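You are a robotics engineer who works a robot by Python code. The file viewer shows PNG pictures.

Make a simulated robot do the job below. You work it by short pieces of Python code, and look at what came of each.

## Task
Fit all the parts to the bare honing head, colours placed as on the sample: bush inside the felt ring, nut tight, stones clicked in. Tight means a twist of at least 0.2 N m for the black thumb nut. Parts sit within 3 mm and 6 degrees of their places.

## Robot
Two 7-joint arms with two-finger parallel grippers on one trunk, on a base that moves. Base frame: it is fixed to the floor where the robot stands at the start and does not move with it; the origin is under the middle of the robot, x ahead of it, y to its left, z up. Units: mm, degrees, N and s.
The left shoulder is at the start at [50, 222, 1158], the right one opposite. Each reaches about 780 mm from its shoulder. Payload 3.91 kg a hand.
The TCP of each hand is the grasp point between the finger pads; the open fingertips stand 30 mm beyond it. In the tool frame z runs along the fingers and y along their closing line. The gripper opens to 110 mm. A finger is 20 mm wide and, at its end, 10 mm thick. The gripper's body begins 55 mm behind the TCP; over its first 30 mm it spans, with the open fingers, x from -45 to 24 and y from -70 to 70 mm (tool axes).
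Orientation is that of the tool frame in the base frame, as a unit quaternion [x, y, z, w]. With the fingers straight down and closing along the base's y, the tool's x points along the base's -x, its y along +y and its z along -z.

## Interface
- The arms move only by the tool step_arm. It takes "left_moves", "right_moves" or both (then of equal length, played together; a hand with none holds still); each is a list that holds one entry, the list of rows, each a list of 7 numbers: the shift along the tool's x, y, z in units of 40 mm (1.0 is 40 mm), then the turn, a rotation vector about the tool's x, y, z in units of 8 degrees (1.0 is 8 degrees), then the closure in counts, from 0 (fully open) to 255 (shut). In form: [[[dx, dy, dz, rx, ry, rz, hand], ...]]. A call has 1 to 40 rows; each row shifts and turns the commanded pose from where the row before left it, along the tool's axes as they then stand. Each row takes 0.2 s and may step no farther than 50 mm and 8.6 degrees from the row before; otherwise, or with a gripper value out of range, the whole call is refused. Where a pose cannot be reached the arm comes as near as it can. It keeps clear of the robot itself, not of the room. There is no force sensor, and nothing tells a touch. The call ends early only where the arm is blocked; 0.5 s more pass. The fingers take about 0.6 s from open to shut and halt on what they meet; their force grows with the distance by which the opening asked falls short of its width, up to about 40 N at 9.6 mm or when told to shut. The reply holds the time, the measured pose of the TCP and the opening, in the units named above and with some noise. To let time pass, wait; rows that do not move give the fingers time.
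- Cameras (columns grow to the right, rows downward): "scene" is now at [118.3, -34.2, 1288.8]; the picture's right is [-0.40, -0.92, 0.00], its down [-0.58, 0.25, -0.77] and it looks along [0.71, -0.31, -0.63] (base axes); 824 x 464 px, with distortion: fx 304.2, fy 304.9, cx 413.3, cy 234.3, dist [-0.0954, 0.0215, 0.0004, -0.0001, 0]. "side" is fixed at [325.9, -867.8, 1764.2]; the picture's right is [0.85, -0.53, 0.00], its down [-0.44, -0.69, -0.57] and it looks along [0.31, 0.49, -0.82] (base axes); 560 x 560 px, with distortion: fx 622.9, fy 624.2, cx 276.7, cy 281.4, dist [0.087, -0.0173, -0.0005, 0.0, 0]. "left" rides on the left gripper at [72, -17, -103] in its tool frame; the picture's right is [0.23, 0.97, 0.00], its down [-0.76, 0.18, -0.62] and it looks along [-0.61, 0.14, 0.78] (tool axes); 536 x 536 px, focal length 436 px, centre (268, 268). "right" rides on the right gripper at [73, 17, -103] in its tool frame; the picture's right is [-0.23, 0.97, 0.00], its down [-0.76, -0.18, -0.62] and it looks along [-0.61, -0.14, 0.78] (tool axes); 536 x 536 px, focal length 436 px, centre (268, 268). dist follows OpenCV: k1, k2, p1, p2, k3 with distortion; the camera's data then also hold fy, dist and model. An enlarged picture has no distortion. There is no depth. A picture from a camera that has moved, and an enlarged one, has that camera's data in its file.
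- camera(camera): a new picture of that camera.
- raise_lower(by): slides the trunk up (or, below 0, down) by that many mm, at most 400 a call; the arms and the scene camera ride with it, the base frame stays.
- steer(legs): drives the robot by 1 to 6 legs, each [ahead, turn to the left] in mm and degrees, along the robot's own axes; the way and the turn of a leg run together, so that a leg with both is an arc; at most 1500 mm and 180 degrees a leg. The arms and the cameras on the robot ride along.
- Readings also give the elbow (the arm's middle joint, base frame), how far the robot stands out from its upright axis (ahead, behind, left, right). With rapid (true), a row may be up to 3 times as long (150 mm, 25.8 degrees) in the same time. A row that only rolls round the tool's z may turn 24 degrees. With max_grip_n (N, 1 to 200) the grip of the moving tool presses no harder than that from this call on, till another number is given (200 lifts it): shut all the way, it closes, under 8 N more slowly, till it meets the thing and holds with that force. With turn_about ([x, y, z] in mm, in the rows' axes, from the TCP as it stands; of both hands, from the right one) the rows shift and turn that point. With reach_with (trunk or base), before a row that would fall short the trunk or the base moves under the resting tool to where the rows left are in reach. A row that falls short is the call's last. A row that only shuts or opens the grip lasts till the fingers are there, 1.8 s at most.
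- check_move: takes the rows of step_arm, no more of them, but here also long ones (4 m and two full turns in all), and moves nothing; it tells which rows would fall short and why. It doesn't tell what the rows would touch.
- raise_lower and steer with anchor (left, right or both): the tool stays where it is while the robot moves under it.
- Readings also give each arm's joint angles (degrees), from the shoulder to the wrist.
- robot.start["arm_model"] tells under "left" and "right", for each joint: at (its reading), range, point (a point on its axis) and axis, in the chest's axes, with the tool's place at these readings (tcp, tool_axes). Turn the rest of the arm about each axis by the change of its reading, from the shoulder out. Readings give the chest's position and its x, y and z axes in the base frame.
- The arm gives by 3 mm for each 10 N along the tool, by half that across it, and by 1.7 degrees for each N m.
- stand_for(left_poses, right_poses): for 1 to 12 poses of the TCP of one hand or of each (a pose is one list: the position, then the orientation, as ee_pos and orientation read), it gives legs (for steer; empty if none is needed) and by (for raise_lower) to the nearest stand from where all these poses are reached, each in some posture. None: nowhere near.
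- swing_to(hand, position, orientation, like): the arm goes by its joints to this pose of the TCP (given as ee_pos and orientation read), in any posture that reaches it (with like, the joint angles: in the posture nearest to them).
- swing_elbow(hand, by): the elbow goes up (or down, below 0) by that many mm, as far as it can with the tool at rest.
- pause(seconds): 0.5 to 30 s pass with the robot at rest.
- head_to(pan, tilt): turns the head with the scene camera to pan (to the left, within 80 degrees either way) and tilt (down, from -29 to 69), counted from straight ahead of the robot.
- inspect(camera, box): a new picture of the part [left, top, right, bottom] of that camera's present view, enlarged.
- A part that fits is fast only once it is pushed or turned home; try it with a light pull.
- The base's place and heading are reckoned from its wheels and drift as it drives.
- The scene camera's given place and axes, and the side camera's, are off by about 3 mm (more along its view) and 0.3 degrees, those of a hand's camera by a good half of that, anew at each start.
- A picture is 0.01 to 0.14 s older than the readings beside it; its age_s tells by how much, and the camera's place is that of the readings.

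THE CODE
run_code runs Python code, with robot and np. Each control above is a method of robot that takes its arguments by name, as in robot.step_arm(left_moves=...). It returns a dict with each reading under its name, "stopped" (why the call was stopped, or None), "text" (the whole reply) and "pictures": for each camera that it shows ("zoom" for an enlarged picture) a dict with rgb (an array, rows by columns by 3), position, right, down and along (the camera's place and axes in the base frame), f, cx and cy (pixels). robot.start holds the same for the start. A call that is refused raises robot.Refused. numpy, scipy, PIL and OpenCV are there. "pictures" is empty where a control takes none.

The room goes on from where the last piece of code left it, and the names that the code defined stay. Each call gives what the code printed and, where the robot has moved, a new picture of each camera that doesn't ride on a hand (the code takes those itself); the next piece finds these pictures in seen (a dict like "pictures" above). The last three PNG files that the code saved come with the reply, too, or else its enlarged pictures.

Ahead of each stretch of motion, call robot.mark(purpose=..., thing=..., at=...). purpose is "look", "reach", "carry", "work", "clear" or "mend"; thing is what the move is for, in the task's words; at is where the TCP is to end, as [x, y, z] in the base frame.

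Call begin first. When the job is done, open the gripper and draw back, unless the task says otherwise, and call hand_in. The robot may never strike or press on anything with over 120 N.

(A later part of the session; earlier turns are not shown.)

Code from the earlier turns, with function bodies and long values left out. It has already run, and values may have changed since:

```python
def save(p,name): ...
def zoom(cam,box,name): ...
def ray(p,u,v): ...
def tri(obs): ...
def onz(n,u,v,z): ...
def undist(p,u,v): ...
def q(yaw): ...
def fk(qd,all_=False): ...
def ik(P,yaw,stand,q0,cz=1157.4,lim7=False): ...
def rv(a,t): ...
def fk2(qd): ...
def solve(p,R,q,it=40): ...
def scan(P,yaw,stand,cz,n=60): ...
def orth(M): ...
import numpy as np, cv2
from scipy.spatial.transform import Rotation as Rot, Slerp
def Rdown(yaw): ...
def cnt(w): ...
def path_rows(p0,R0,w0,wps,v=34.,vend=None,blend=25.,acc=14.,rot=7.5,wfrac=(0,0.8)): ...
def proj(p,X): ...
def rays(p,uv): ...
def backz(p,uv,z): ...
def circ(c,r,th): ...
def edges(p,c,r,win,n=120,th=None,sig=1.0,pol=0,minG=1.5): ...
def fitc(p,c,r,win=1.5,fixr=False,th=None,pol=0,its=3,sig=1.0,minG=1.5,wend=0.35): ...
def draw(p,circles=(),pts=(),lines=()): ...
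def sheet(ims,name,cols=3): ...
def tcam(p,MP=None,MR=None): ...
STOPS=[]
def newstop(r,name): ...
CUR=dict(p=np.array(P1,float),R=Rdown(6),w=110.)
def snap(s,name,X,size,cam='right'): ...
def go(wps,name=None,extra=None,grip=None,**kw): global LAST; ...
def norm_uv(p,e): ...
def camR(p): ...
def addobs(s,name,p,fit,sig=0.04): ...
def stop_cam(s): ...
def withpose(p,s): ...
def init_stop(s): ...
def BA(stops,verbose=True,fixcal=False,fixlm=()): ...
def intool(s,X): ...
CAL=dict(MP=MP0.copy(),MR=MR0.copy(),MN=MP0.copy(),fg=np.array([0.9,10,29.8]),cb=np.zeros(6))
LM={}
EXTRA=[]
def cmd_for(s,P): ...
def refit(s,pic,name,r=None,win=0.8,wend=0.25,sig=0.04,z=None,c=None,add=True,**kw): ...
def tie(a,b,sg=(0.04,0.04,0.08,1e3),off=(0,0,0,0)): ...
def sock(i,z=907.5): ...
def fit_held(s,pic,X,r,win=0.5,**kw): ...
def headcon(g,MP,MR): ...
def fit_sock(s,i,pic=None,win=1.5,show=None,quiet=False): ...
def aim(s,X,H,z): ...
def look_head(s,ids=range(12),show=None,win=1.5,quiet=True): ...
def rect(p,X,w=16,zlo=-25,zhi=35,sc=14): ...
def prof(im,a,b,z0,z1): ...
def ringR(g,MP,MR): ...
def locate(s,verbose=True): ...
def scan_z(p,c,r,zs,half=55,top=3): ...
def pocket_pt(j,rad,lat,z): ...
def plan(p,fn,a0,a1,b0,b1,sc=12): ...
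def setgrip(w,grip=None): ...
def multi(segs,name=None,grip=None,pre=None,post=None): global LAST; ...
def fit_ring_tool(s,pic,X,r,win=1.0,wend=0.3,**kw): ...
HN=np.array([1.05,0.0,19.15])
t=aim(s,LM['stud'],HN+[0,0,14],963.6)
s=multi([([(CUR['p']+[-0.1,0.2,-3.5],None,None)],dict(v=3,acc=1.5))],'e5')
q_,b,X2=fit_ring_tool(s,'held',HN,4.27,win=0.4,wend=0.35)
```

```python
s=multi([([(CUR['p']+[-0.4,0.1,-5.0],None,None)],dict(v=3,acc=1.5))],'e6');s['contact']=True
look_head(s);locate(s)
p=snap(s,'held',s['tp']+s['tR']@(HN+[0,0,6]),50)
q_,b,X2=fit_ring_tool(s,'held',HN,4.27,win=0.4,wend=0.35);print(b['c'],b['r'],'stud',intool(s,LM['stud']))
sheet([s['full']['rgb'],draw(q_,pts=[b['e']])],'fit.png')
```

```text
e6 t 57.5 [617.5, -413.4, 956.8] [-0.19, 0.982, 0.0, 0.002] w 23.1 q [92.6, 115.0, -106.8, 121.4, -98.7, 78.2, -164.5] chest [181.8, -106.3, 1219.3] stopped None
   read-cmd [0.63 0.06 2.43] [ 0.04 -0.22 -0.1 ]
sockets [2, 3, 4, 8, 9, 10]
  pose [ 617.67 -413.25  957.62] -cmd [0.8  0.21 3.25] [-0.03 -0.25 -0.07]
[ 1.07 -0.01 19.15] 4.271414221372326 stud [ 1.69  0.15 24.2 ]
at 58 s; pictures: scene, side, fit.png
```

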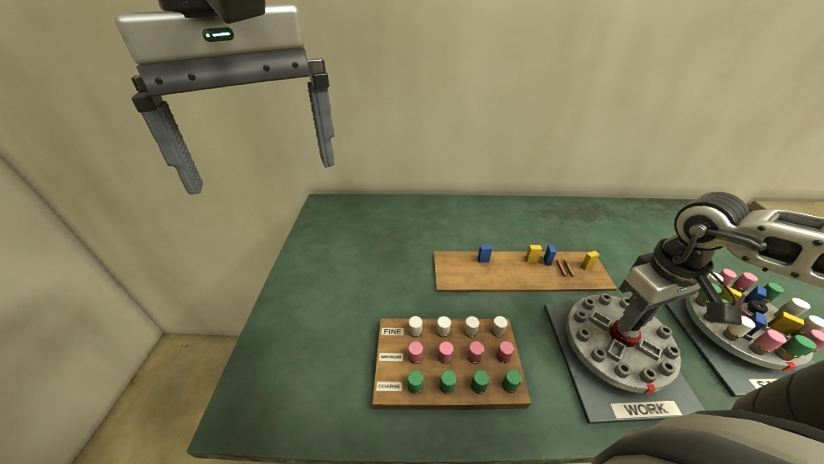

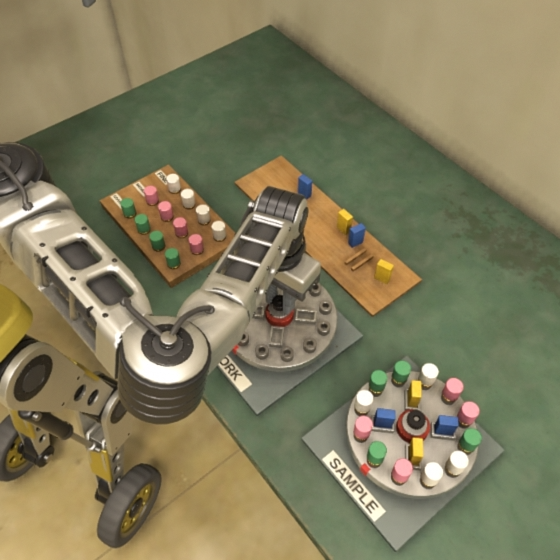

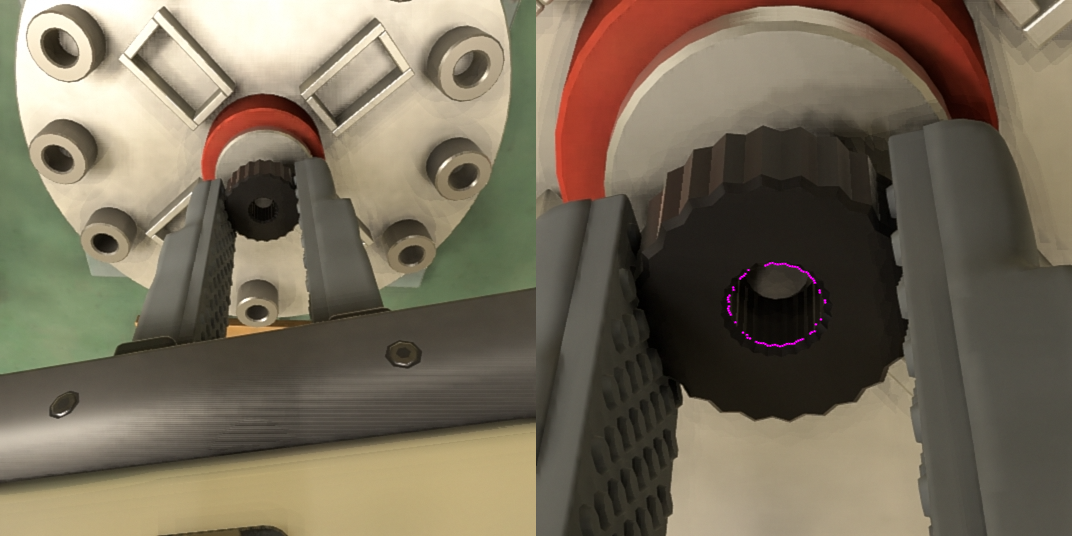

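```python
def roll_rows(deg,c,vmax=20.,acc=7.):
    n=1
    while True:
        v=np.minimum(vmax,acc*np.minimum(np.arange(1,n+1),np.arange(n,0,-1)))
        if v.sum()>=abs(deg): break
        n+=1
    v=v*deg/v.sum();return [[0,0,0,0,0,float(x/8),c] for x in v]
def apply_rows(rows,about=None):
    a=np.zeros(3) if about is None else np.array(about,float)
    p=CUR['p']+CUR['R'].apply(a);R=CUR['R']
    for r in rows:
        p=p+R.apply(np.array(r[:3])*40);R=R*Rot.from_rotvec(np.radians(np.array(r[3:6])*8))
    CUR.update(p=p-R.apply(a),R=R)
def raw(rows,name=None,about=None,grip=None):
    ck=robot.check_move(right_moves=[rows])['text']
    if 'short' in ck: print('CHECK:',ck);raise RuntimeError('would fall short')
    args=dict(right_moves=[rows])
    if about is not None: args['turn_about']=[float(x) for x in about]
    if grip: args['max_grip_n']=grip
    r=robot.step_arm(**args);apply_rows(rows,about)
    global LAST;LAST=r
    if r['stopped']: print('STOPPED',r['stopped'])
    return newstop(r,name) if name else r
def nutstate(s,H=None):
    look_head(s);locate(s)
    p=snap(s,'held',s['tp']+s['tR']@((HN if H is None else H)+[0,0,4]),44)
    q_,b,X2=fit_ring_tool(s,'held',HN if H is None else H,4.27,win=0.5,wend=0.35);print('nut in tool',b['c'],round(b['r'],2),'stud',intool(s,LM['stud']))
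    return p
robot.mark(purpose='work',thing='thumb nut',at=[615,-413,955])
rows=[[0.5/40,0.1/40,-0.3/40,0,0,0.5,255.]]+roll_rows(320,255.)
s=raw(rows,'e7',about=[1.05,0,0]);s['contact']=True
p=nutstate(s)
sheet([s['full']['rgb'],p['rgb']],'fit.png')
```

```text
e7 t 61.8 [616.4, -412.7, 956.2] [-0.484, 0.875, -0.002, -0.001] w 23.1 q [110.1, 118.2, -117.1, 121.8, -103.0, 87.2, 158.2] chest [181.7, -107.1, 1215.5] stopped None
   read-cmd [0.45 0.36 1.53] [-0.26 -0.01 -0.1 ]
sockets [3, 4, 5, 7, 9, 10, 11]
  pose [ 617.19 -412.55  956.36] -cmd [1.24 0.51 1.69] [-0.03 -0.05  0.02]
nut in tool [ 1.03 -0.03 19.15] 4.3 stud [ 1.58  0.27 22.94]
at 62 s; pictures: scene, side, fit.png
```

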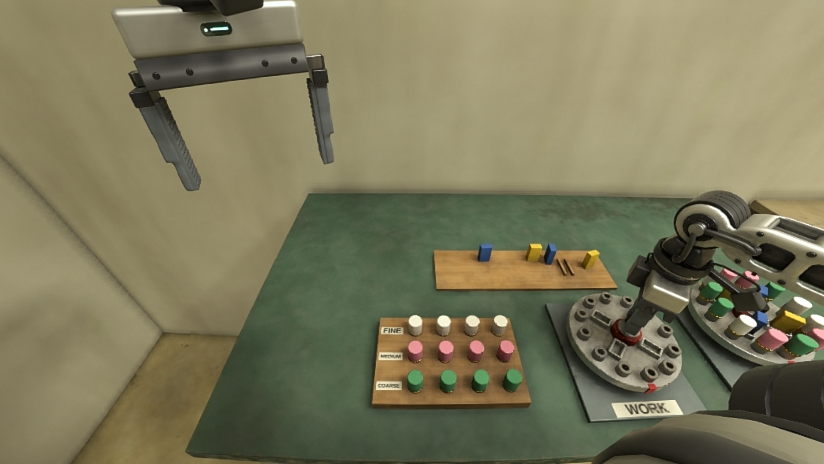

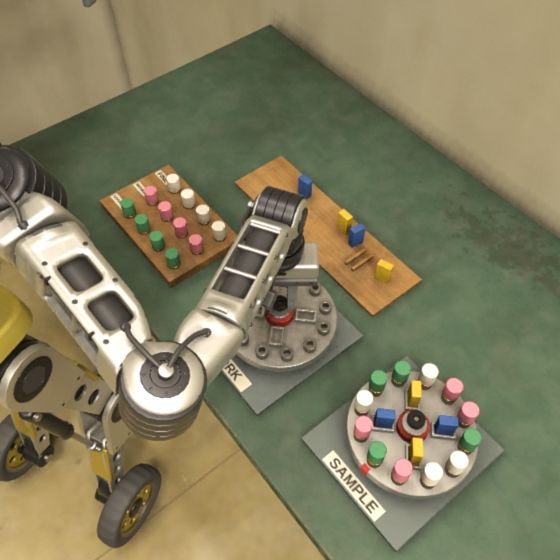

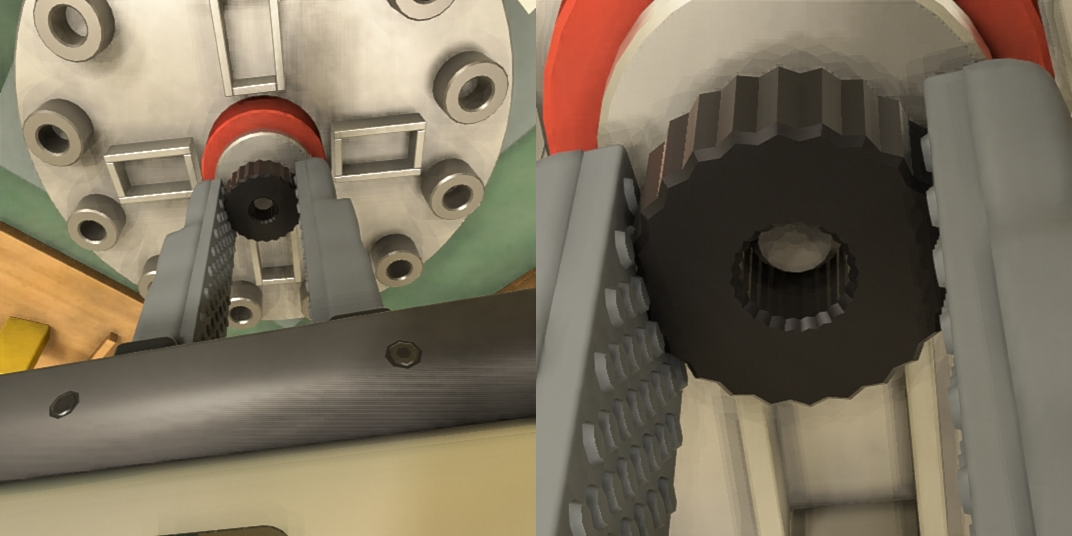

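```python
def windback(s,name,deg=324,z=953.0,w=34):
    t=cmd_for(s,[*LM['stud'][:2],z]) if z else cmd_for(s,[*LM['stud'][:2],s['tp'][2]])
    t[2]=z-0.2
    d=CUR['R'].inv().apply(t-CUR['p'])/40
    rows=[[0,0,0,0,0,0,cnt(w)],[*map(float,d),0,0,-0.6,cnt(w)]]+roll_rows(-(deg-4.8),cnt(w),vmax=23.5,acc=10)
    CUR['w']=w
    return raw(rows,name)
s=windback(s,'e8')
look_head(s);locate(s);print('stud',intool(s,LM['stud']))
p=snap(s,'nut',LM['stud'][:3]+[0,0,2],44)
def nut_z(s,show=None):
    p=withpose(s['pics']['nut'],s);best=[]
    a=None
    for z0 in (LM['stud'][2]+NZ[0],):
        a=fitc(p,[*LM['stud'][:2],z0],4.27,win=0.7,wend=0.35,fixr=True)
        b=fitc(p,a['c'],12.7,win=0.6,wend=0.6,its=2)
    d=p['position']-a['c'];k=((LM['stud'][:2]-a['c'][:2])@d[:2])/(d[:2]@d[:2]);X=a['c']+k*d
    print('nut top edge above stud top',round(X[2]-LM['stud'][2],2),'lateral',(X-LM['stud'][:3])[:2],'outer r',round(b['r']*(1-k),2))
    NZ[0]=X[2]-LM['stud'][2]
    return draw(p,pts=[a['e'],b['e']])
NZ=[4.3]
sheet([s['full']['rgb'],nut_z(s)],'fit.png')
```

```text
e8 t 66.0 [615.1, -414.6, 953.5] [-0.192, 0.981, 0.002, 0.001] w 34.3 q [91.9, 115.5, -106.9, 121.6, -98.6, 77.3, -164.9] chest [181.5, -106.7, 1217.4] stopped None
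   read-cmd [ 0.19 -0.34  0.7 ] [ 0.25 -0.07  0.15]
sockets [2, 3, 4, 8, 9, 10]
  pose [ 614.98 -414.68  953.09] -cmd [ 0.07 -0.42  0.29] [ 0.27 -0.13 -0.03]
stud [-1.35  0.35 19.68]
nut top edge above stud top 5.01 lateral [-0.    0.02] outer r 12.55
at 66 s; pictures: scene, side, fit.png
```

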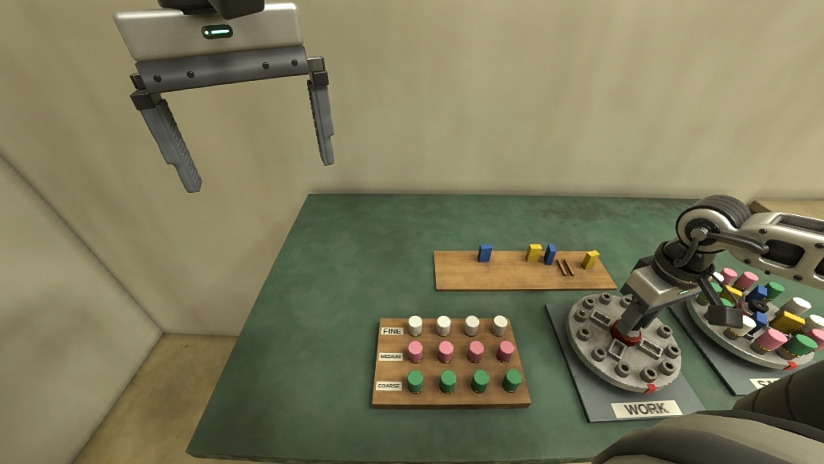

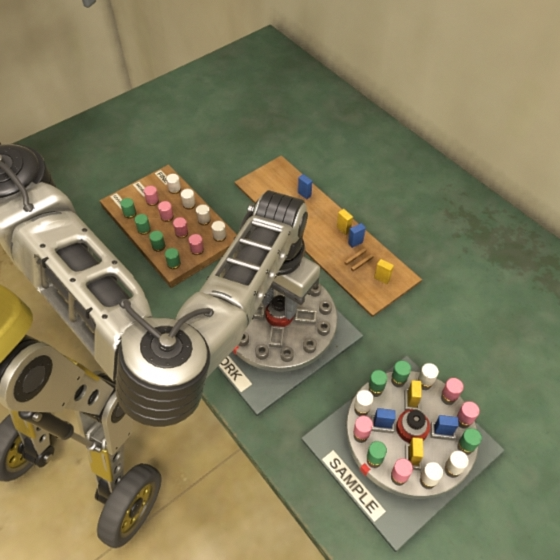

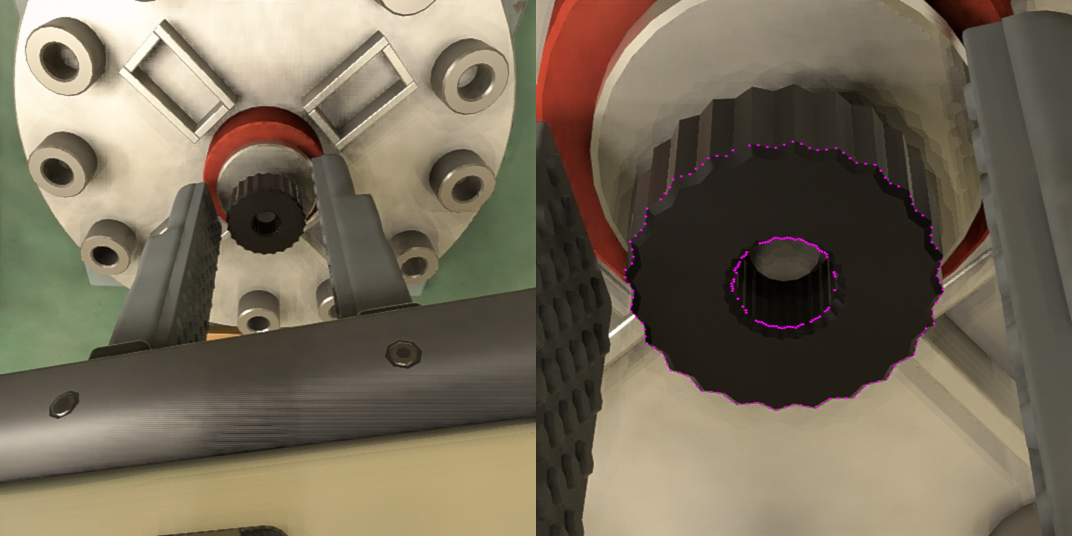

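```python
p=withpose(snap(s,'stack',LM['stud'][:3]+[0,0,-20],62),s)
pl=scan_z(withpose(s['pics']['k9'],s),LM['k9'],10.33,np.arange(890,905,.1));print('plate',pl,LM['stud'],LM['k2'])
d=p['position']-LM['stud'][:3];a0=np.arctan2(d[1],d[0])
th=a0+np.radians(np.linspace(-105,105,150))
a=fitc(p,[*LM['stud'][:2],912.6],22.9,win=1.2,wend=0.3,th=th,its=4);print('ring',a['c'],a['r'],a['n'],a['rms'])
print('ring foot',scan_z(p,a['c'],a['r'],np.arange(892,902,.1),half=25))
b=fitc(p,[*LM['stud'][:2],918.7],17.8,win=1.0,wend=0.3,th=a0+np.radians(np.linspace(-115,115,150)),its=4);print('washer',b['c'],b['r'],b['n'])
sheet([draw(p,pts=[a['e'],b['e']])],'fit.png')
# ring's height on the board, same edges
c1=[x for x in STOPS if x['name']=='c1'][0]
print(LM['ring'],scan_z(withpose(c1['pics']['ring'],c1),LM['ring'],LM['ring'][3],np.arange(853,862,.1),half=25))
c2=[x for x in STOPS if x['name']=='c2'][0]
print(LM['held_ring_i'],scan_z(withpose(c2['pics']['ring'],c2),LM['held_ring_i'],LM['ring'][3],np.arange(853,862,.1),half=25))
```

```text
plate [(896.2, 4.01), (897.2, 3.42), (895.0, 2.81)] [ 616.14 -413.75  933.41    2.98] [ 585.56 -482.99  910.47    9.69]
ring [ 615.85 -413.82  912.6 ] 22.858358522637985 108 0.038263305642975705
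ring foot [(897.2, 14.99), (895.6, 1.94), (892.3, 0.94)]
washer [ 615.87 -413.19  918.7 ] 17.898447523662874 124
[ 790.34 -130.39  874.07   22.92] [(858.6, 3.4), (856.9, 0.55), (860.3, 0.43)]
[ 791.34 -130.09  874.1     9.56] [(858.5, 6.42), (857.0, 2.59), (854.9, 0.93)]
at 66 s; pictures: fit.png
```

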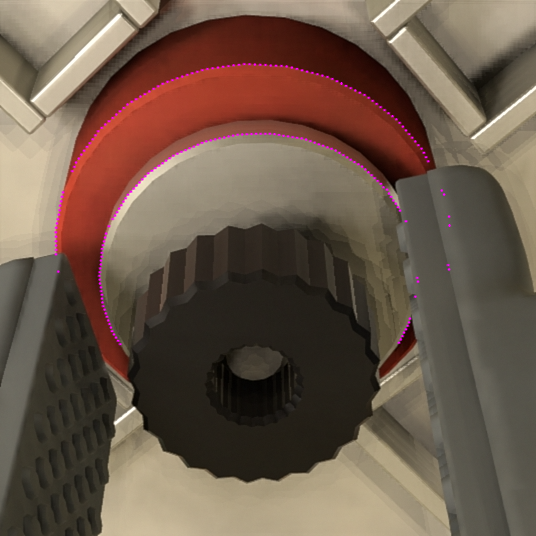

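```python
def ringR(g,MP,MR):
    a,b=g('k2_i'),g('stud')
    if a is None or b is None: return np.zeros(1)
    return np.array([(np.linalg.norm(a[:2]-b[:2])-76.05)/0.06])
EXTRA[:]=[f for f in EXTRA if f.__name__!='ringR']+[ringR]
BA(STOPS,verbose=False);print(LM['stud'],LM['k2'],CAL['MP'],CAL['cb'])
HC=LM['stud'][:2].copy();d=LM['k2'][:2]-HC;HA=np.degrees(np.arctan2(d[1],d[0]))%360-60;HRAD=np.linalg.norm(d)
def stroke(s,name,deg=324,w=34):
    e=intool(s,LM['stud'])
    rows=[[float(e[0]/40),float(e[1]/40),0,0,0,0,cnt(w-4)],[0,0,0,0,0,0,255.],[0,0,0.6/40,0,0,0.7,255.]]+roll_rows(deg-11.2,255.,vmax=22,acc=11)+[[0,0,0.5/40,0,0,0.7,255.]]
    rows+=[[0,0,0,0,0,0,cnt(w)],[0,0,-1.1/40,0,0,-0.8,cnt(w)]]+roll_rows(-(deg-6.4),cnt(w),vmax=23.9,acc=14)
    print(len(rows));CUR['w']=w
    s=raw(rows,name)
    look_head(s);locate(s);print('stud',intool(s,LM['stud']))
    snap(s,'nut',LM['stud'][:3]+[0,0,2],44);NZ[0]-=1.1
    sheet([s['full']['rgb'],nut_z(s)],'fit.png');return s
s=stroke(s,'e9')
```

```text
[ 616.44 -413.82  932.82    2.99] [ 585.73 -483.35  909.78    9.73] [  72.23   17.66 -103.03] [-0.1  -0.09  0.04 -0.02 -0.04 -0.01]
37
e9 t 74.5 [615.6, -413.8, 952.1] [-0.192, 0.981, 0.001, 0.001] w 34.3 q [91.0, 115.1, -106.0, 121.5, -98.3, 77.2, -164.6] chest [182.7, -107.6, 1215.3] stopped None
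   read-cmd [-0.71 -0.4  -0.7 ] [ 0.13 -0.09  0.15]
sockets [2, 3, 4, 8, 9, 10]
  pose [ 616.07 -414.22  952.43] -cmd [-0.24 -0.82 -0.37] [ 0.17 -0.13 -0.07]
stud [-0.43  0.2  19.61]
nut top edge above stud top 3.94 lateral [-0.01  0.04] outer r 12.62
at 74 s; pictures: scene, side, fit.png
```

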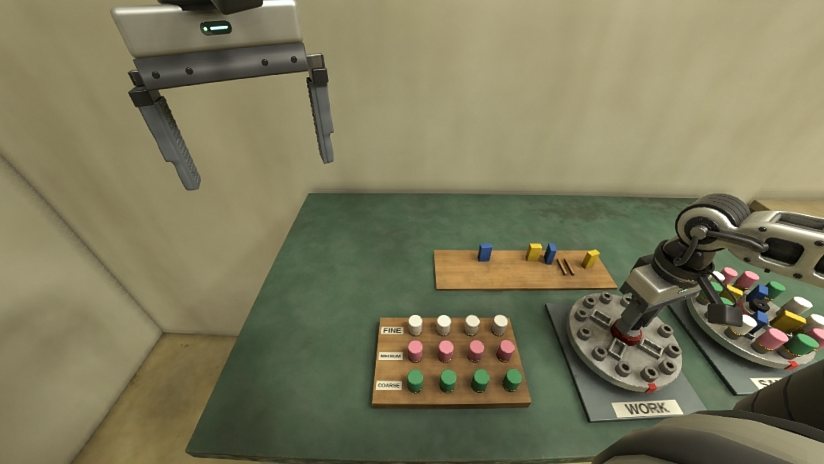

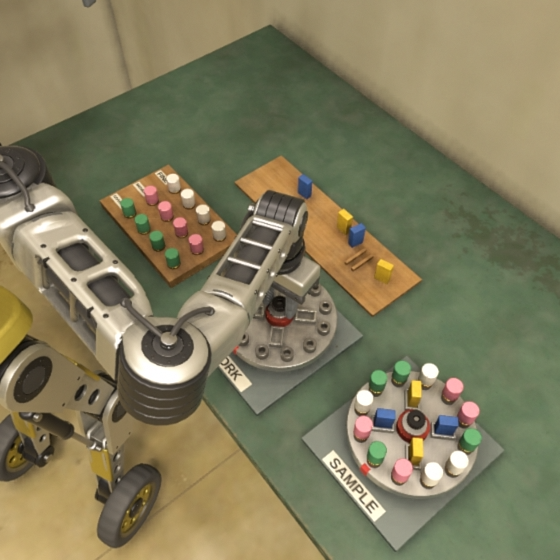

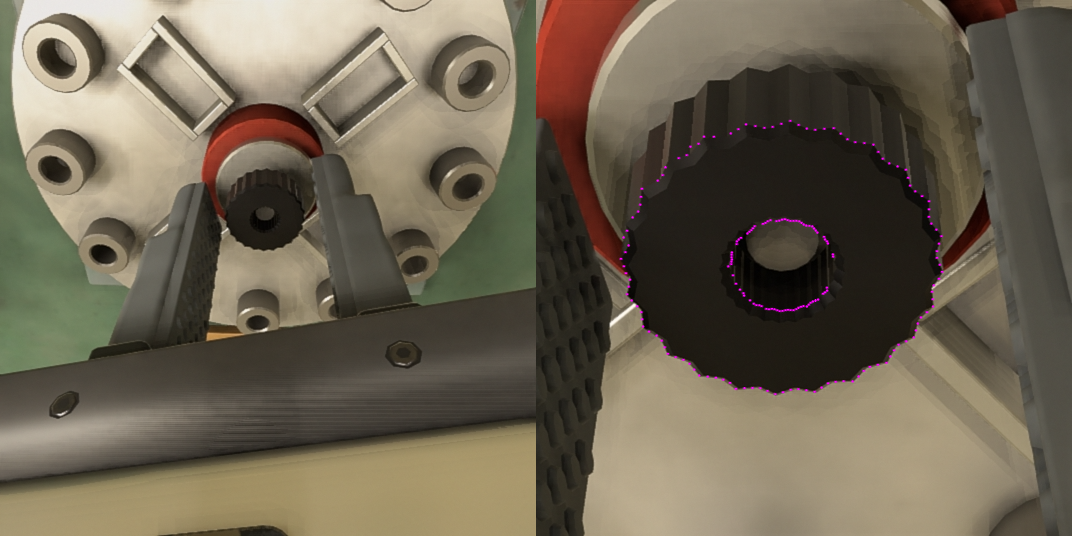

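```python
z1=robot.inspect(camera='side',box=[369,375,463,469])['pictures']['zoom']
z2=robot.inspect(camera='side',box=[233,262,327,356])['pictures']['zoom']
def crop(p,u,v,h,k=4): return cv2.resize(p['rgb'][v-h:v+h,u-h:u+h],None,fx=k,fy=k,interpolation=cv2.INTER_CUBIC)
def gam(im,g=0.6): return (255*(im/255.)**g).astype(np.uint8)
sheet([gam(crop(z1,285,290,110,3)),gam(crop(z2,280,260,110,3))],'fit.png')
z3=robot.inspect(camera='scene',box=[600,305,660,350])['pictures']['zoom'];save(z3,'sc.png')
```

```text
at 74 s; pictures: fit.png, sc.png
```

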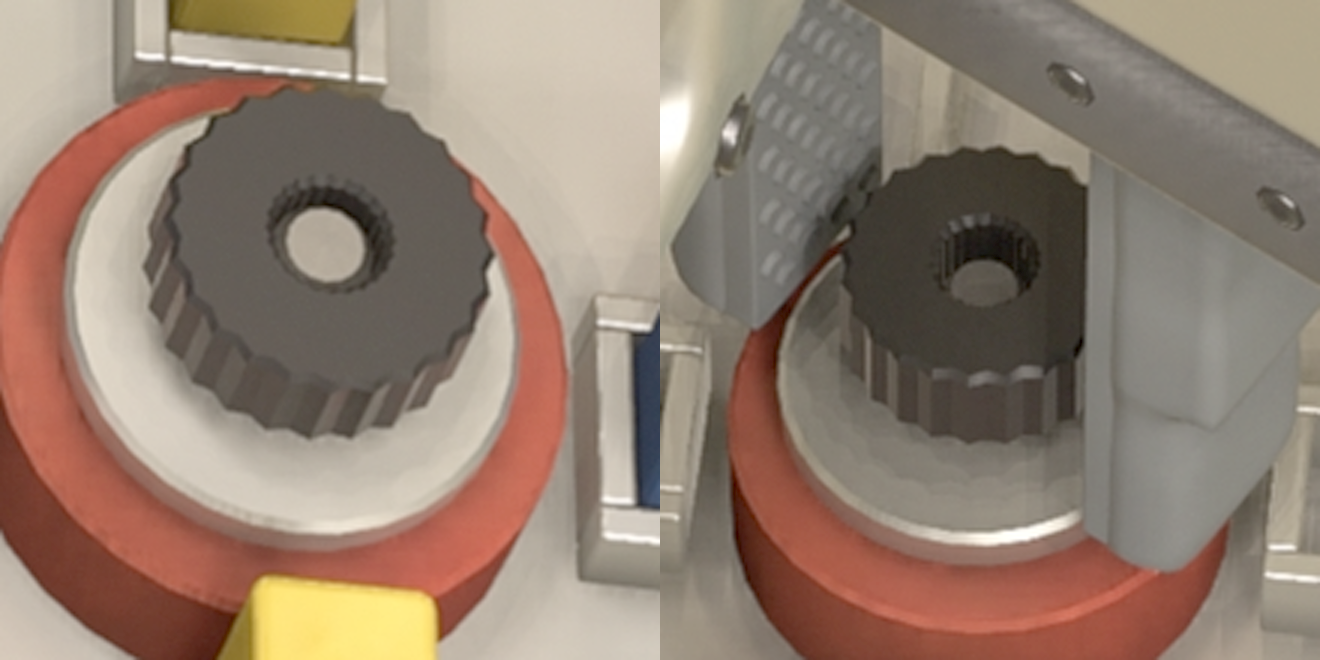

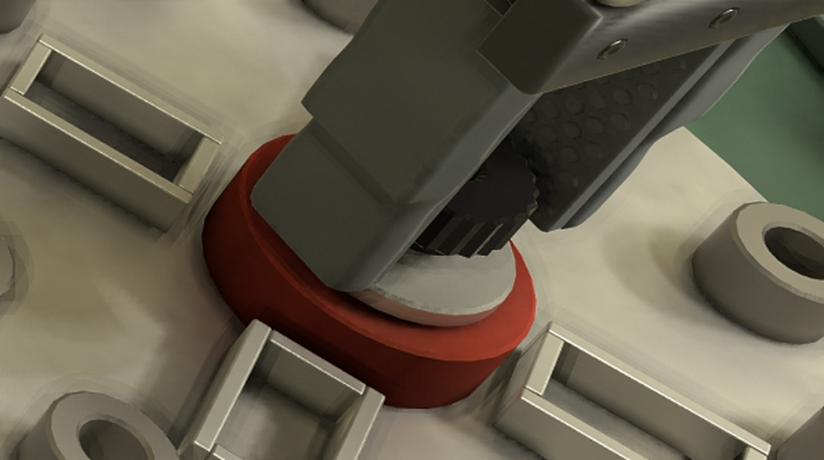

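```python
s=stroke(s,'e10')
```

```text
37
e10 t 83.0 [616.5, -412.6, 952.8] [-0.193, 0.981, 0.0, -0.001] w 34.3 q [92.0, 114.9, -107.0, 121.4, -98.9, 77.5, -164.6] chest [181.2, -106.8, 1217.9] stopped None
   read-cmd [-0.13  0.46  0.  ] [-0.02  0.11  0.26]
sockets [2, 3, 4, 8, 9, 10]
  pose [ 616.68 -413.54  952.47] -cmd [ 0.05 -0.48 -0.33] [-0.04 -0.07  0.15]
stud [ 0.35 -0.15 19.65]
nut top edge above stud top 2.86 lateral [-0.    0.03] outer r 12.62
at 83 s; pictures: scene, side, fit.png
```

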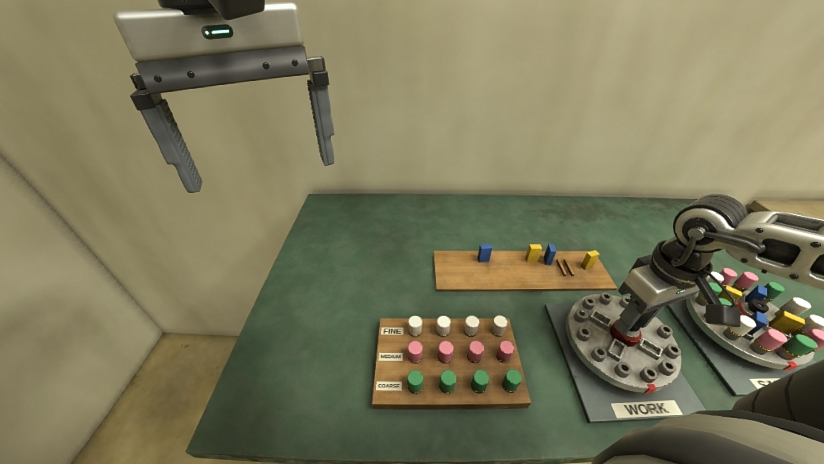

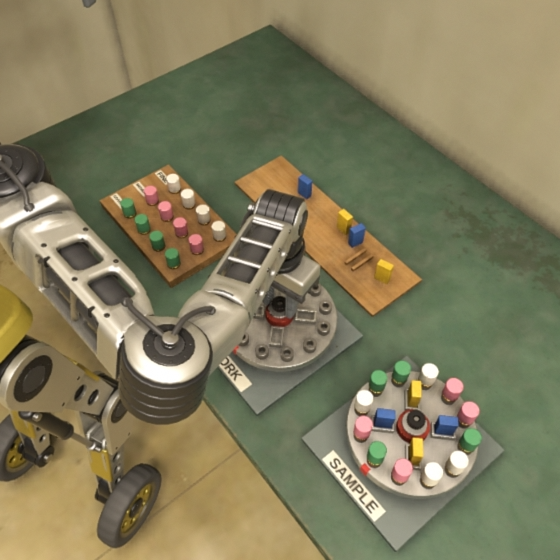

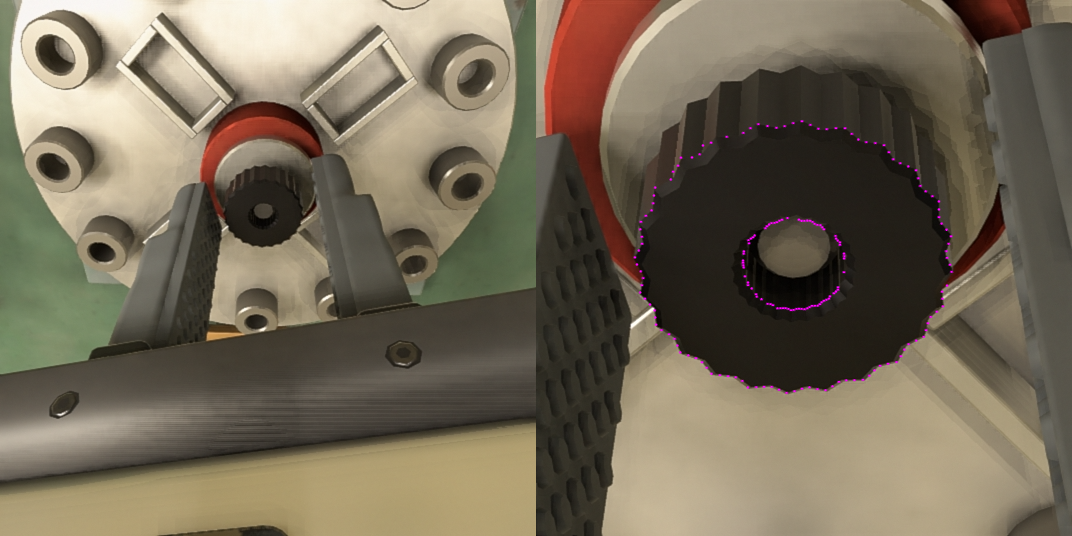

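```python
def rib_phase(s):
    """phase of the 24 ribs in the world and in the tool (deg, mod 15)"""
    p=withpose(s['pics']['nut'],s);c=np.r_[LM['stud'][:2],LM['stud'][2]+NZ[0]]
    yaw=np.degrees(np.arctan2(-s['tR'][1,0],-s['tR'][0,0]))
    th=np.radians(yaw+np.linspace(-52.5,52.5,210))
    e=edges(p,c,12.65,0.7,th=th,sig=0.8);X=backz(p,e,c[2])[:,:2]-c[:2];r_=np.linalg.norm(X,axis=1);a=np.arctan2(X[:,1],X[:,0])
    A=np.c_[np.ones(len(a)),np.cos(a),np.sin(a),np.cos(24*a),np.sin(24*a)];k=np.linalg.lstsq(A,r_,rcond=None)[0]
    ph=np.degrees(np.arctan2(k[4],k[3]))/24
    print('yaw %.2f  rib phase world %.2f  tool %.2f  amp %.2f'%(yaw,ph%15,(ph-yaw)%15,np.hypot(k[3],k[4])))
def nutcheck(s,dz):
    s['contact']=True;look_head(s);locate(s);print('stud',intool(s,LM['stud']))
    snap(s,'nut',LM['stud'][:3]+[0,0,2],44);NZ[0]-=dz
    im=nut_z(s);rib_phase(s);sheet([s['full']['rgb'],im],'fit.png')
for x in STOPS[-3:]:
    NZ[0]={'e8':5.0,'e9':3.94,'e10':2.86}[x['name']];rib_phase(x)
e=intool(s,LM['stud'])
rows=[[float(e[0]/40),float(e[1]/40),0,0,0,0,cnt(30)],[0,0,0,0,0,0,255.],[0,0,0.6/40,0,0,0.7,255.]]+roll_rows(210-5.6,255.,vmax=20,acc=8)
s=raw(rows,'e11',grip=22);CUR['w']=0
nutcheck(s,0.72)
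```

```text
yaw 21.97  rib phase world 5.40  tool 13.44  amp 0.26
yaw 21.93  rib phase world 6.37  tool 14.43  amp 0.27
yaw 22.15  rib phase world 6.68  tool 14.53  amp 0.27
e11 t 86.7 [616.5, -414.9, 951.1] [0.997, -0.071, -0.001, -0.002] w 23.4 q [102.6, 116.5, -113.9, 121.2, -101.3, 82.2, 44.8] chest [180.9, -107.5, 1219.8] stopped None
   read-cmd [ 0.13 -1.57 -1.1 ] [ 0.24  0.1  -0.15]
sockets [1, 2, 3, 7, 8, 9]
  pose [ 616.48 -413.79  951.76] -cmd [ 0.11 -0.46 -0.44] [ 0.17  0.09 -0.21]
stud [ 0.    0.09 18.95]
nut top edge above stud top 2.21 lateral [0.01 0.03] outer r 12.54
yaw 171.79  rib phase world 13.23  tool 6.44  amp 0.27
at 87 s; pictures: scene, side, fit.png
```

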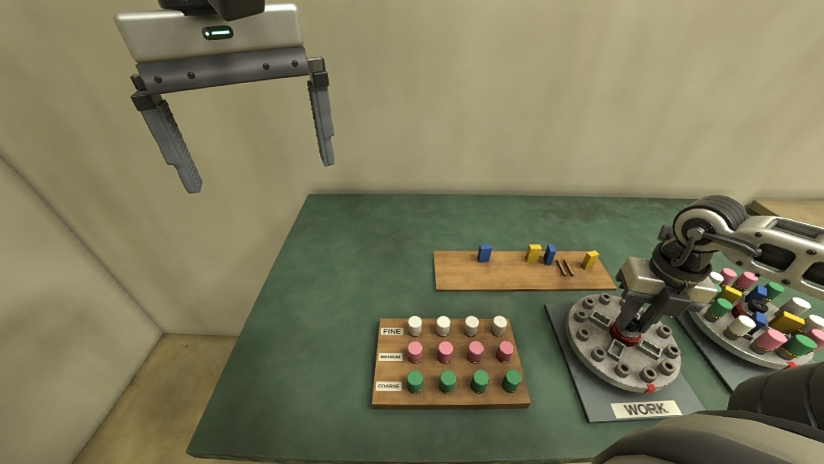

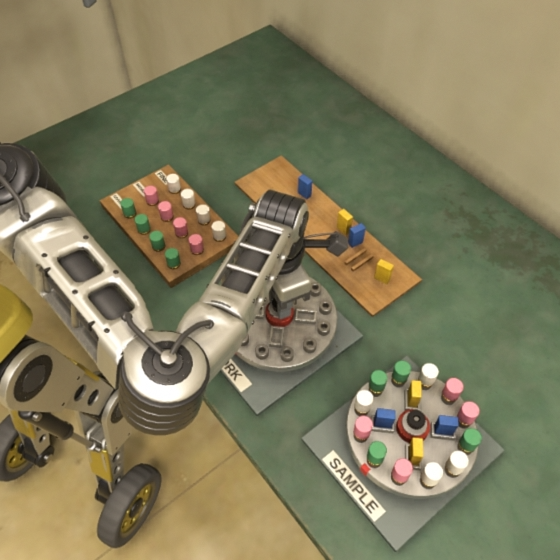

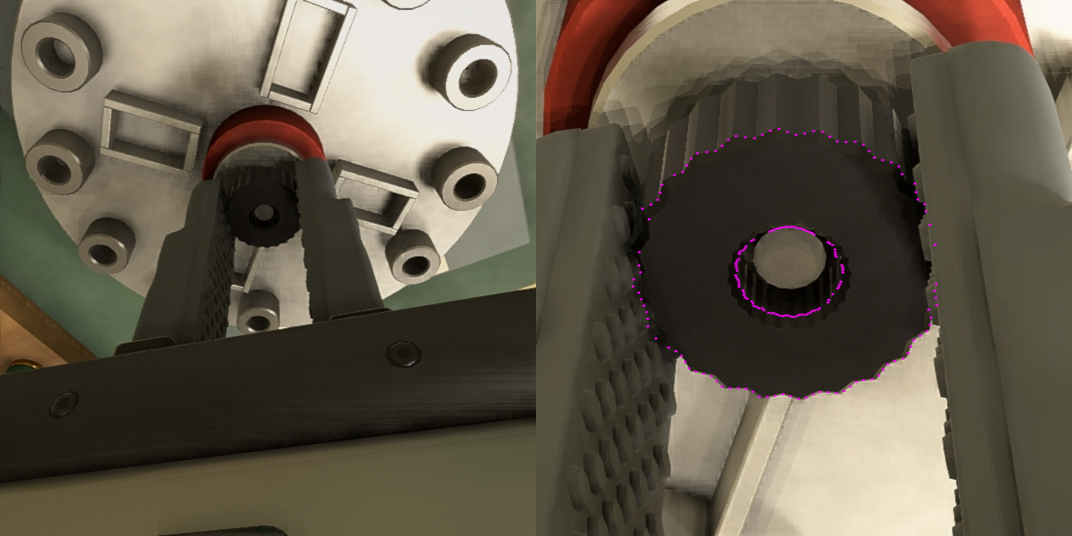

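```python
rows=[[0,0,0.4/40,0,0,0.8,255.]]+roll_rows(114-6.4,255.,vmax=18,acc=8)
s=raw(rows,'e12')
nutcheck(s,0.4)
```

```text
e12 t 88.8 [616.2, -415.0, 950.7] [-0.483, 0.875, -0.001, 0.002] w 23.7 q [110.5, 118.6, -118.8, 121.5, -103.9, 86.0, 158.0] chest [182.8, -106.9, 1219.3] stopped None
   read-cmd [-0.17 -1.67 -1.1 ] [ 0.01 -0.26 -0.2 ]
sockets [3, 4, 5, 9, 10, 11]
  pose [ 616.43 -413.8   951.36] -cmd [ 0.07 -0.47 -0.44] [-0.06 -0.17 -0.14]
stud [ 0.03  0.04 18.54]
nut top edge above stud top 1.7 lateral [-0.05  0.06] outer r 12.52
yaw 57.86  rib phase world 4.69  tool 6.83  amp 0.25
at 89 s; pictures: scene, side, fit.png
```

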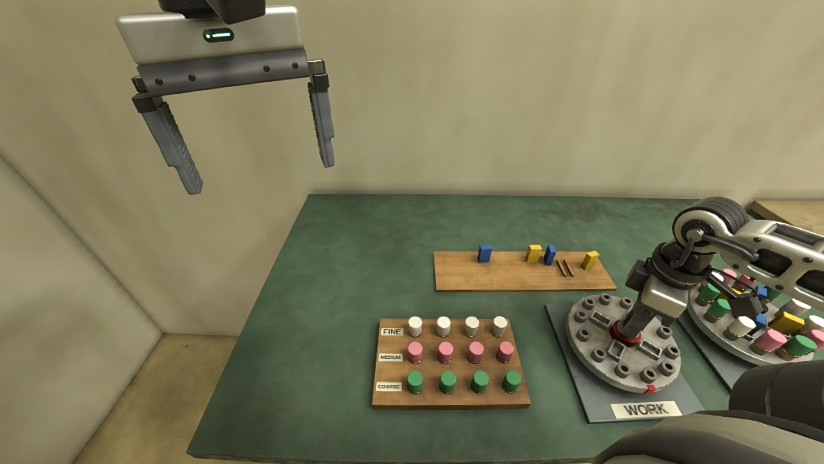

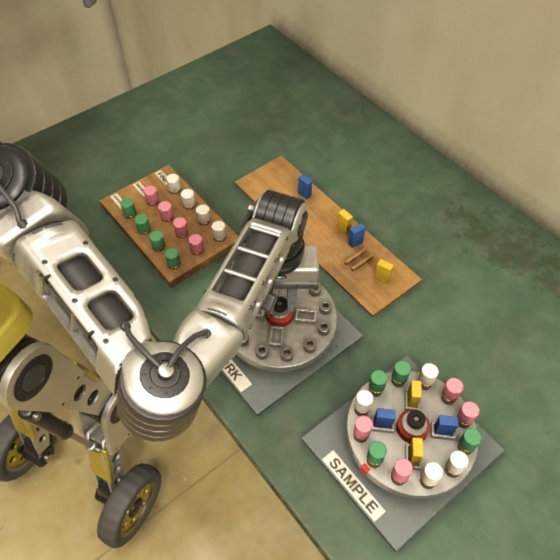

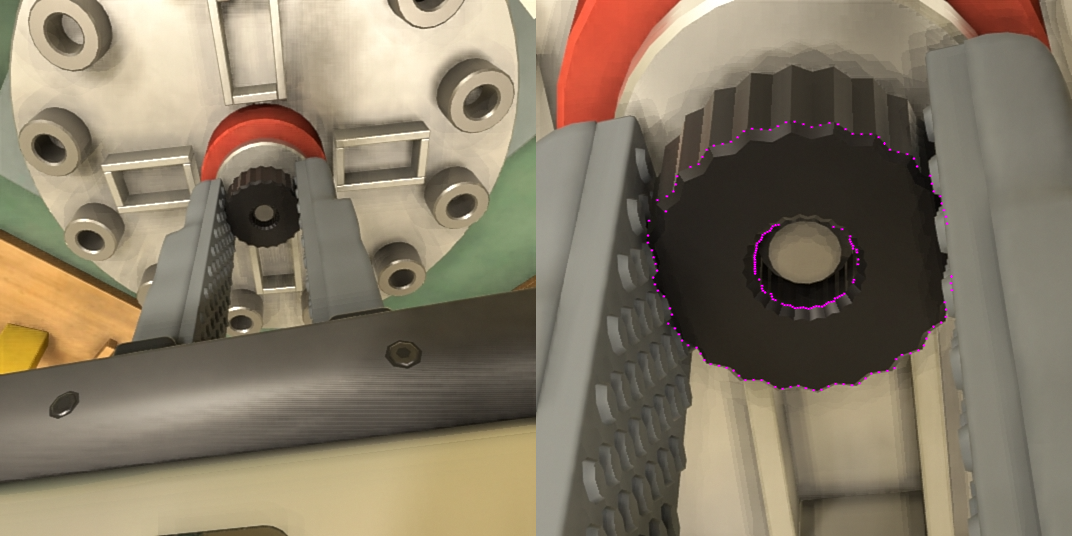

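```python
s=windback(s,'e13',z=952.2)
look_head(s);locate(s);snap(s,'nut',LM['stud'][:3]+[0,0,2],44);nut_z(s);rib_phase(s)
e=intool(s,LM['stud']);print(e)
rows=[[float(e[0]/40),float(e[1]/40),0,0,0,0,cnt(30)],[0,0,0,0,0,0,255.],[0,0,0.4/40,0,0,0.7,255.]]+roll_rows(120-5.6,255.,vmax=16,acc=8)
s=raw(rows,'e14');CUR['w']=0
nutcheck(s,0.4)
```

```text
e13 t 93.1 [615.5, -413.6, 952.5] [-0.191, 0.982, 0.002, 0.002] w 34.5 q [91.8, 115.1, -107.1, 121.4, -98.8, 77.0, -164.7] chest [182.1, -107.5, 1218.5] stopped None
   read-cmd [-0.87 -0.25  0.5 ] [ 0.27 -0.18  0.01]
sockets [2, 3, 4, 8, 9, 10]
  pose [ 616.34 -413.74  952.09] -cmd [-0.03 -0.4   0.09] [ 0.28 -0.22  0.02]
nut top edge above stud top 1.75 lateral [ 0. -0.] outer r 12.57
yaw 22.02  rib phase world 4.30  tool 12.28  amp 0.27
[ 0.04 -0.17 19.27]
e14 t 96.4 [616.0, -413.4, 952.1] [0.757, 0.654, 0.003, 0.0] w 23.4 q [99.1, 115.8, -112.5, 121.1, -100.8, 79.7, -44.7] chest [182.1, -106.6, 1221.0] stopped None
   read-cmd [-0.4   0.12  0.5 ] [ 0.23 -0.26 -0.35]
sockets [4, 5, 6, 10, 11]
  pose [ 616.29 -413.64  951.39] -cmd [-0.11 -0.12 -0.21] [-0.02 -0.08 -0.37]
stud [-0.16  0.15 18.57]
nut top edge above stud top 1.74 lateral [ 0.61 -0.24] outer r 12.29
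yaw -98.37  rib phase world 13.52  tool 6.89  amp 0.24
at 96 s; pictures: scene, side, fit.png
```

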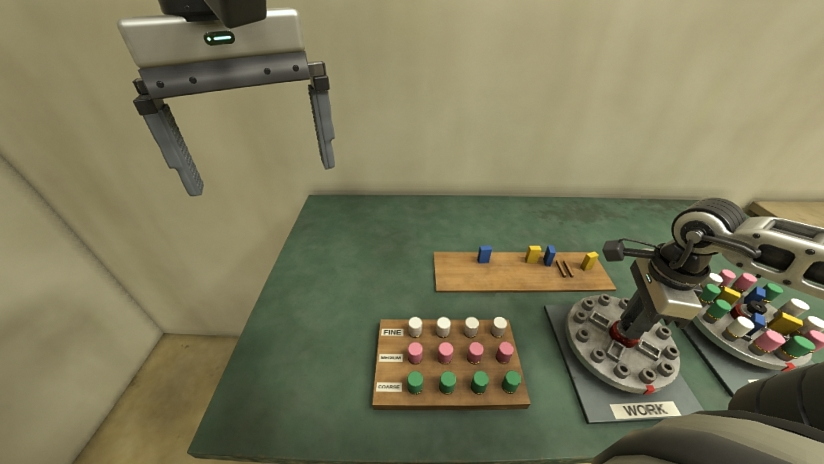

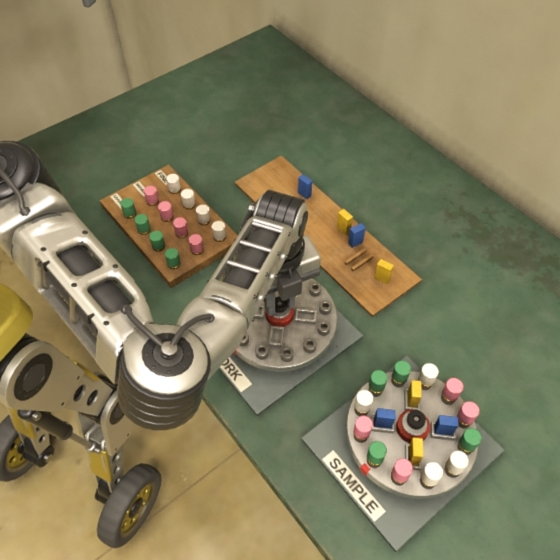

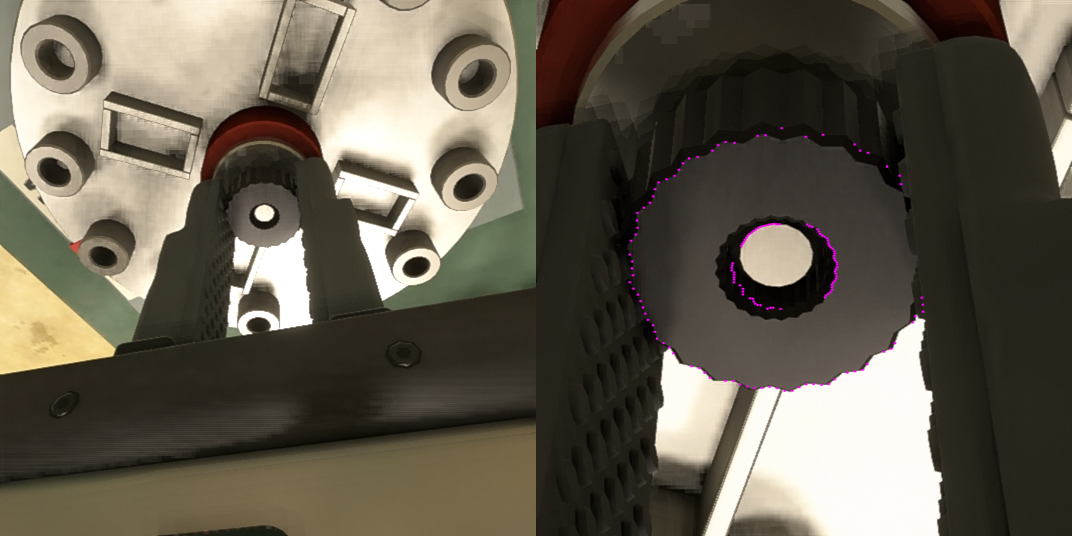

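```python
NZ[0]=1.35
def nutcheck2(s,dz):
    s['contact']=True;look_head(s);locate(s);print('stud',intool(s,LM['stud']))
    p=snap(s,'nut',LM['stud'][:3]+[0,0,2],44);NZ[0]-=dz
    rib_phase(s);sheet([s['full']['rgb'],gam(p['rgb'])],'fit.png')
rows=[[0,0,0.35/40,0,0,0.8,255.]]+roll_rows(100-6.4,255.,vmax=14,acc=8)
s=raw(rows,'e15')
nutcheck2(s,0.3)
```

```text
e15 t 98.7 [616.0, -413.6, 951.0] [0.988, -0.157, 0.002, 0.0] w 25.0 q [102.7, 116.7, -113.8, 121.5, -101.6, 82.4, 54.7] chest [182.5, -107.1, 1216.3] stopped None
   read-cmd [-0.4  -0.08 -0.25] [-0.04 -0.23 -0.06]
sockets [1, 2, 3, 7, 8, 9]
  pose [ 616.23 -413.66  951.23] -cmd [-0.17 -0.14 -0.02] [-0.07 -0.14 -0.07]
stud [ 0.2   0.08 18.42]
yaw 161.93  rib phase world 13.18  tool 1.25  amp 0.27
at 99 s; pictures: scene, side, fit.png
```

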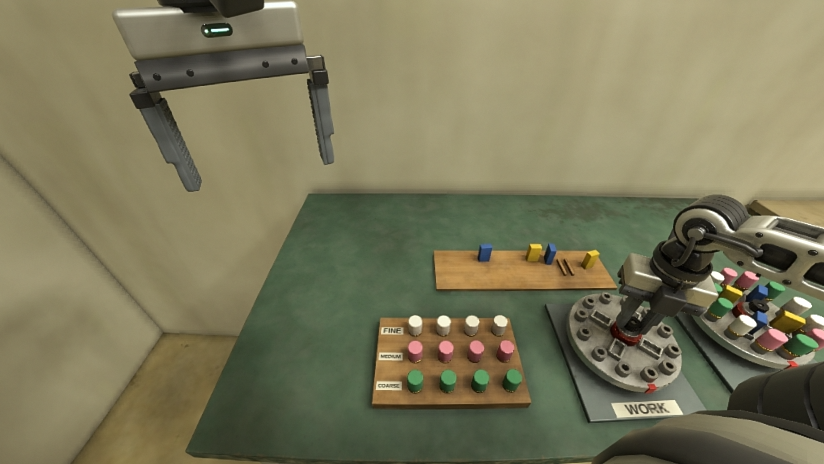

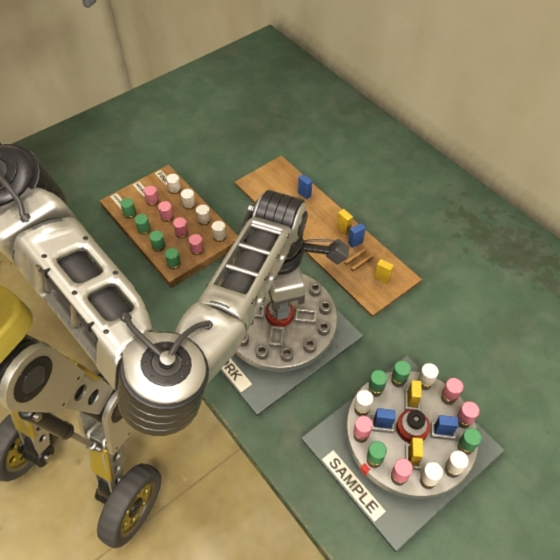

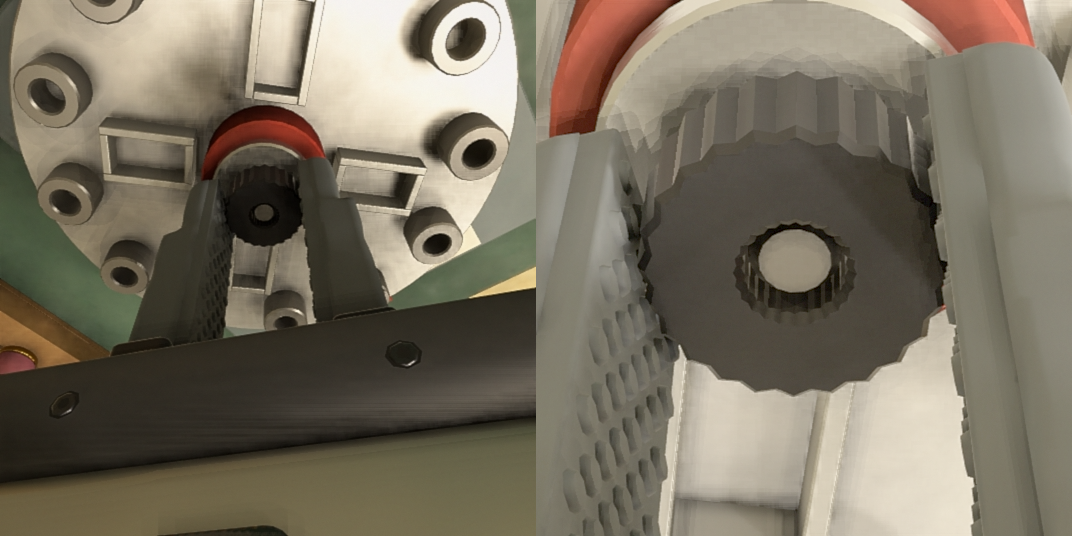

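```python
s=raw([[0,0,0,0,0,0,255.],[0,0,0,0,0,0.25,255.],[0,0,0,0,0,0.25,255.]],'e16',grip=32)
nutcheck2(s,0.0)
```

```text
e16 t 99.6 [616.3, -413.8, 951.0] [0.982, -0.188, 0.001, 0.0] w 25.0 q [102.5, 116.6, -113.7, 121.4, -101.5, 82.4, 58.3] chest [182.5, -107.2, 1216.3] stopped None
   read-cmd [-0.1  -0.28 -0.25] [-0.02 -0.11  0.32]
sockets [1, 2, 3, 7, 8, 9]
  pose [ 616.66 -413.79  951.22] -cmd [ 0.26 -0.27 -0.03] [-0.09 -0.07  0.66]
stud [-0.23  0.09 18.4 ]
yaw 158.66  rib phase world 13.07  tool 4.41  amp 0.27
at 100 s; pictures: scene, side, fit.png
```

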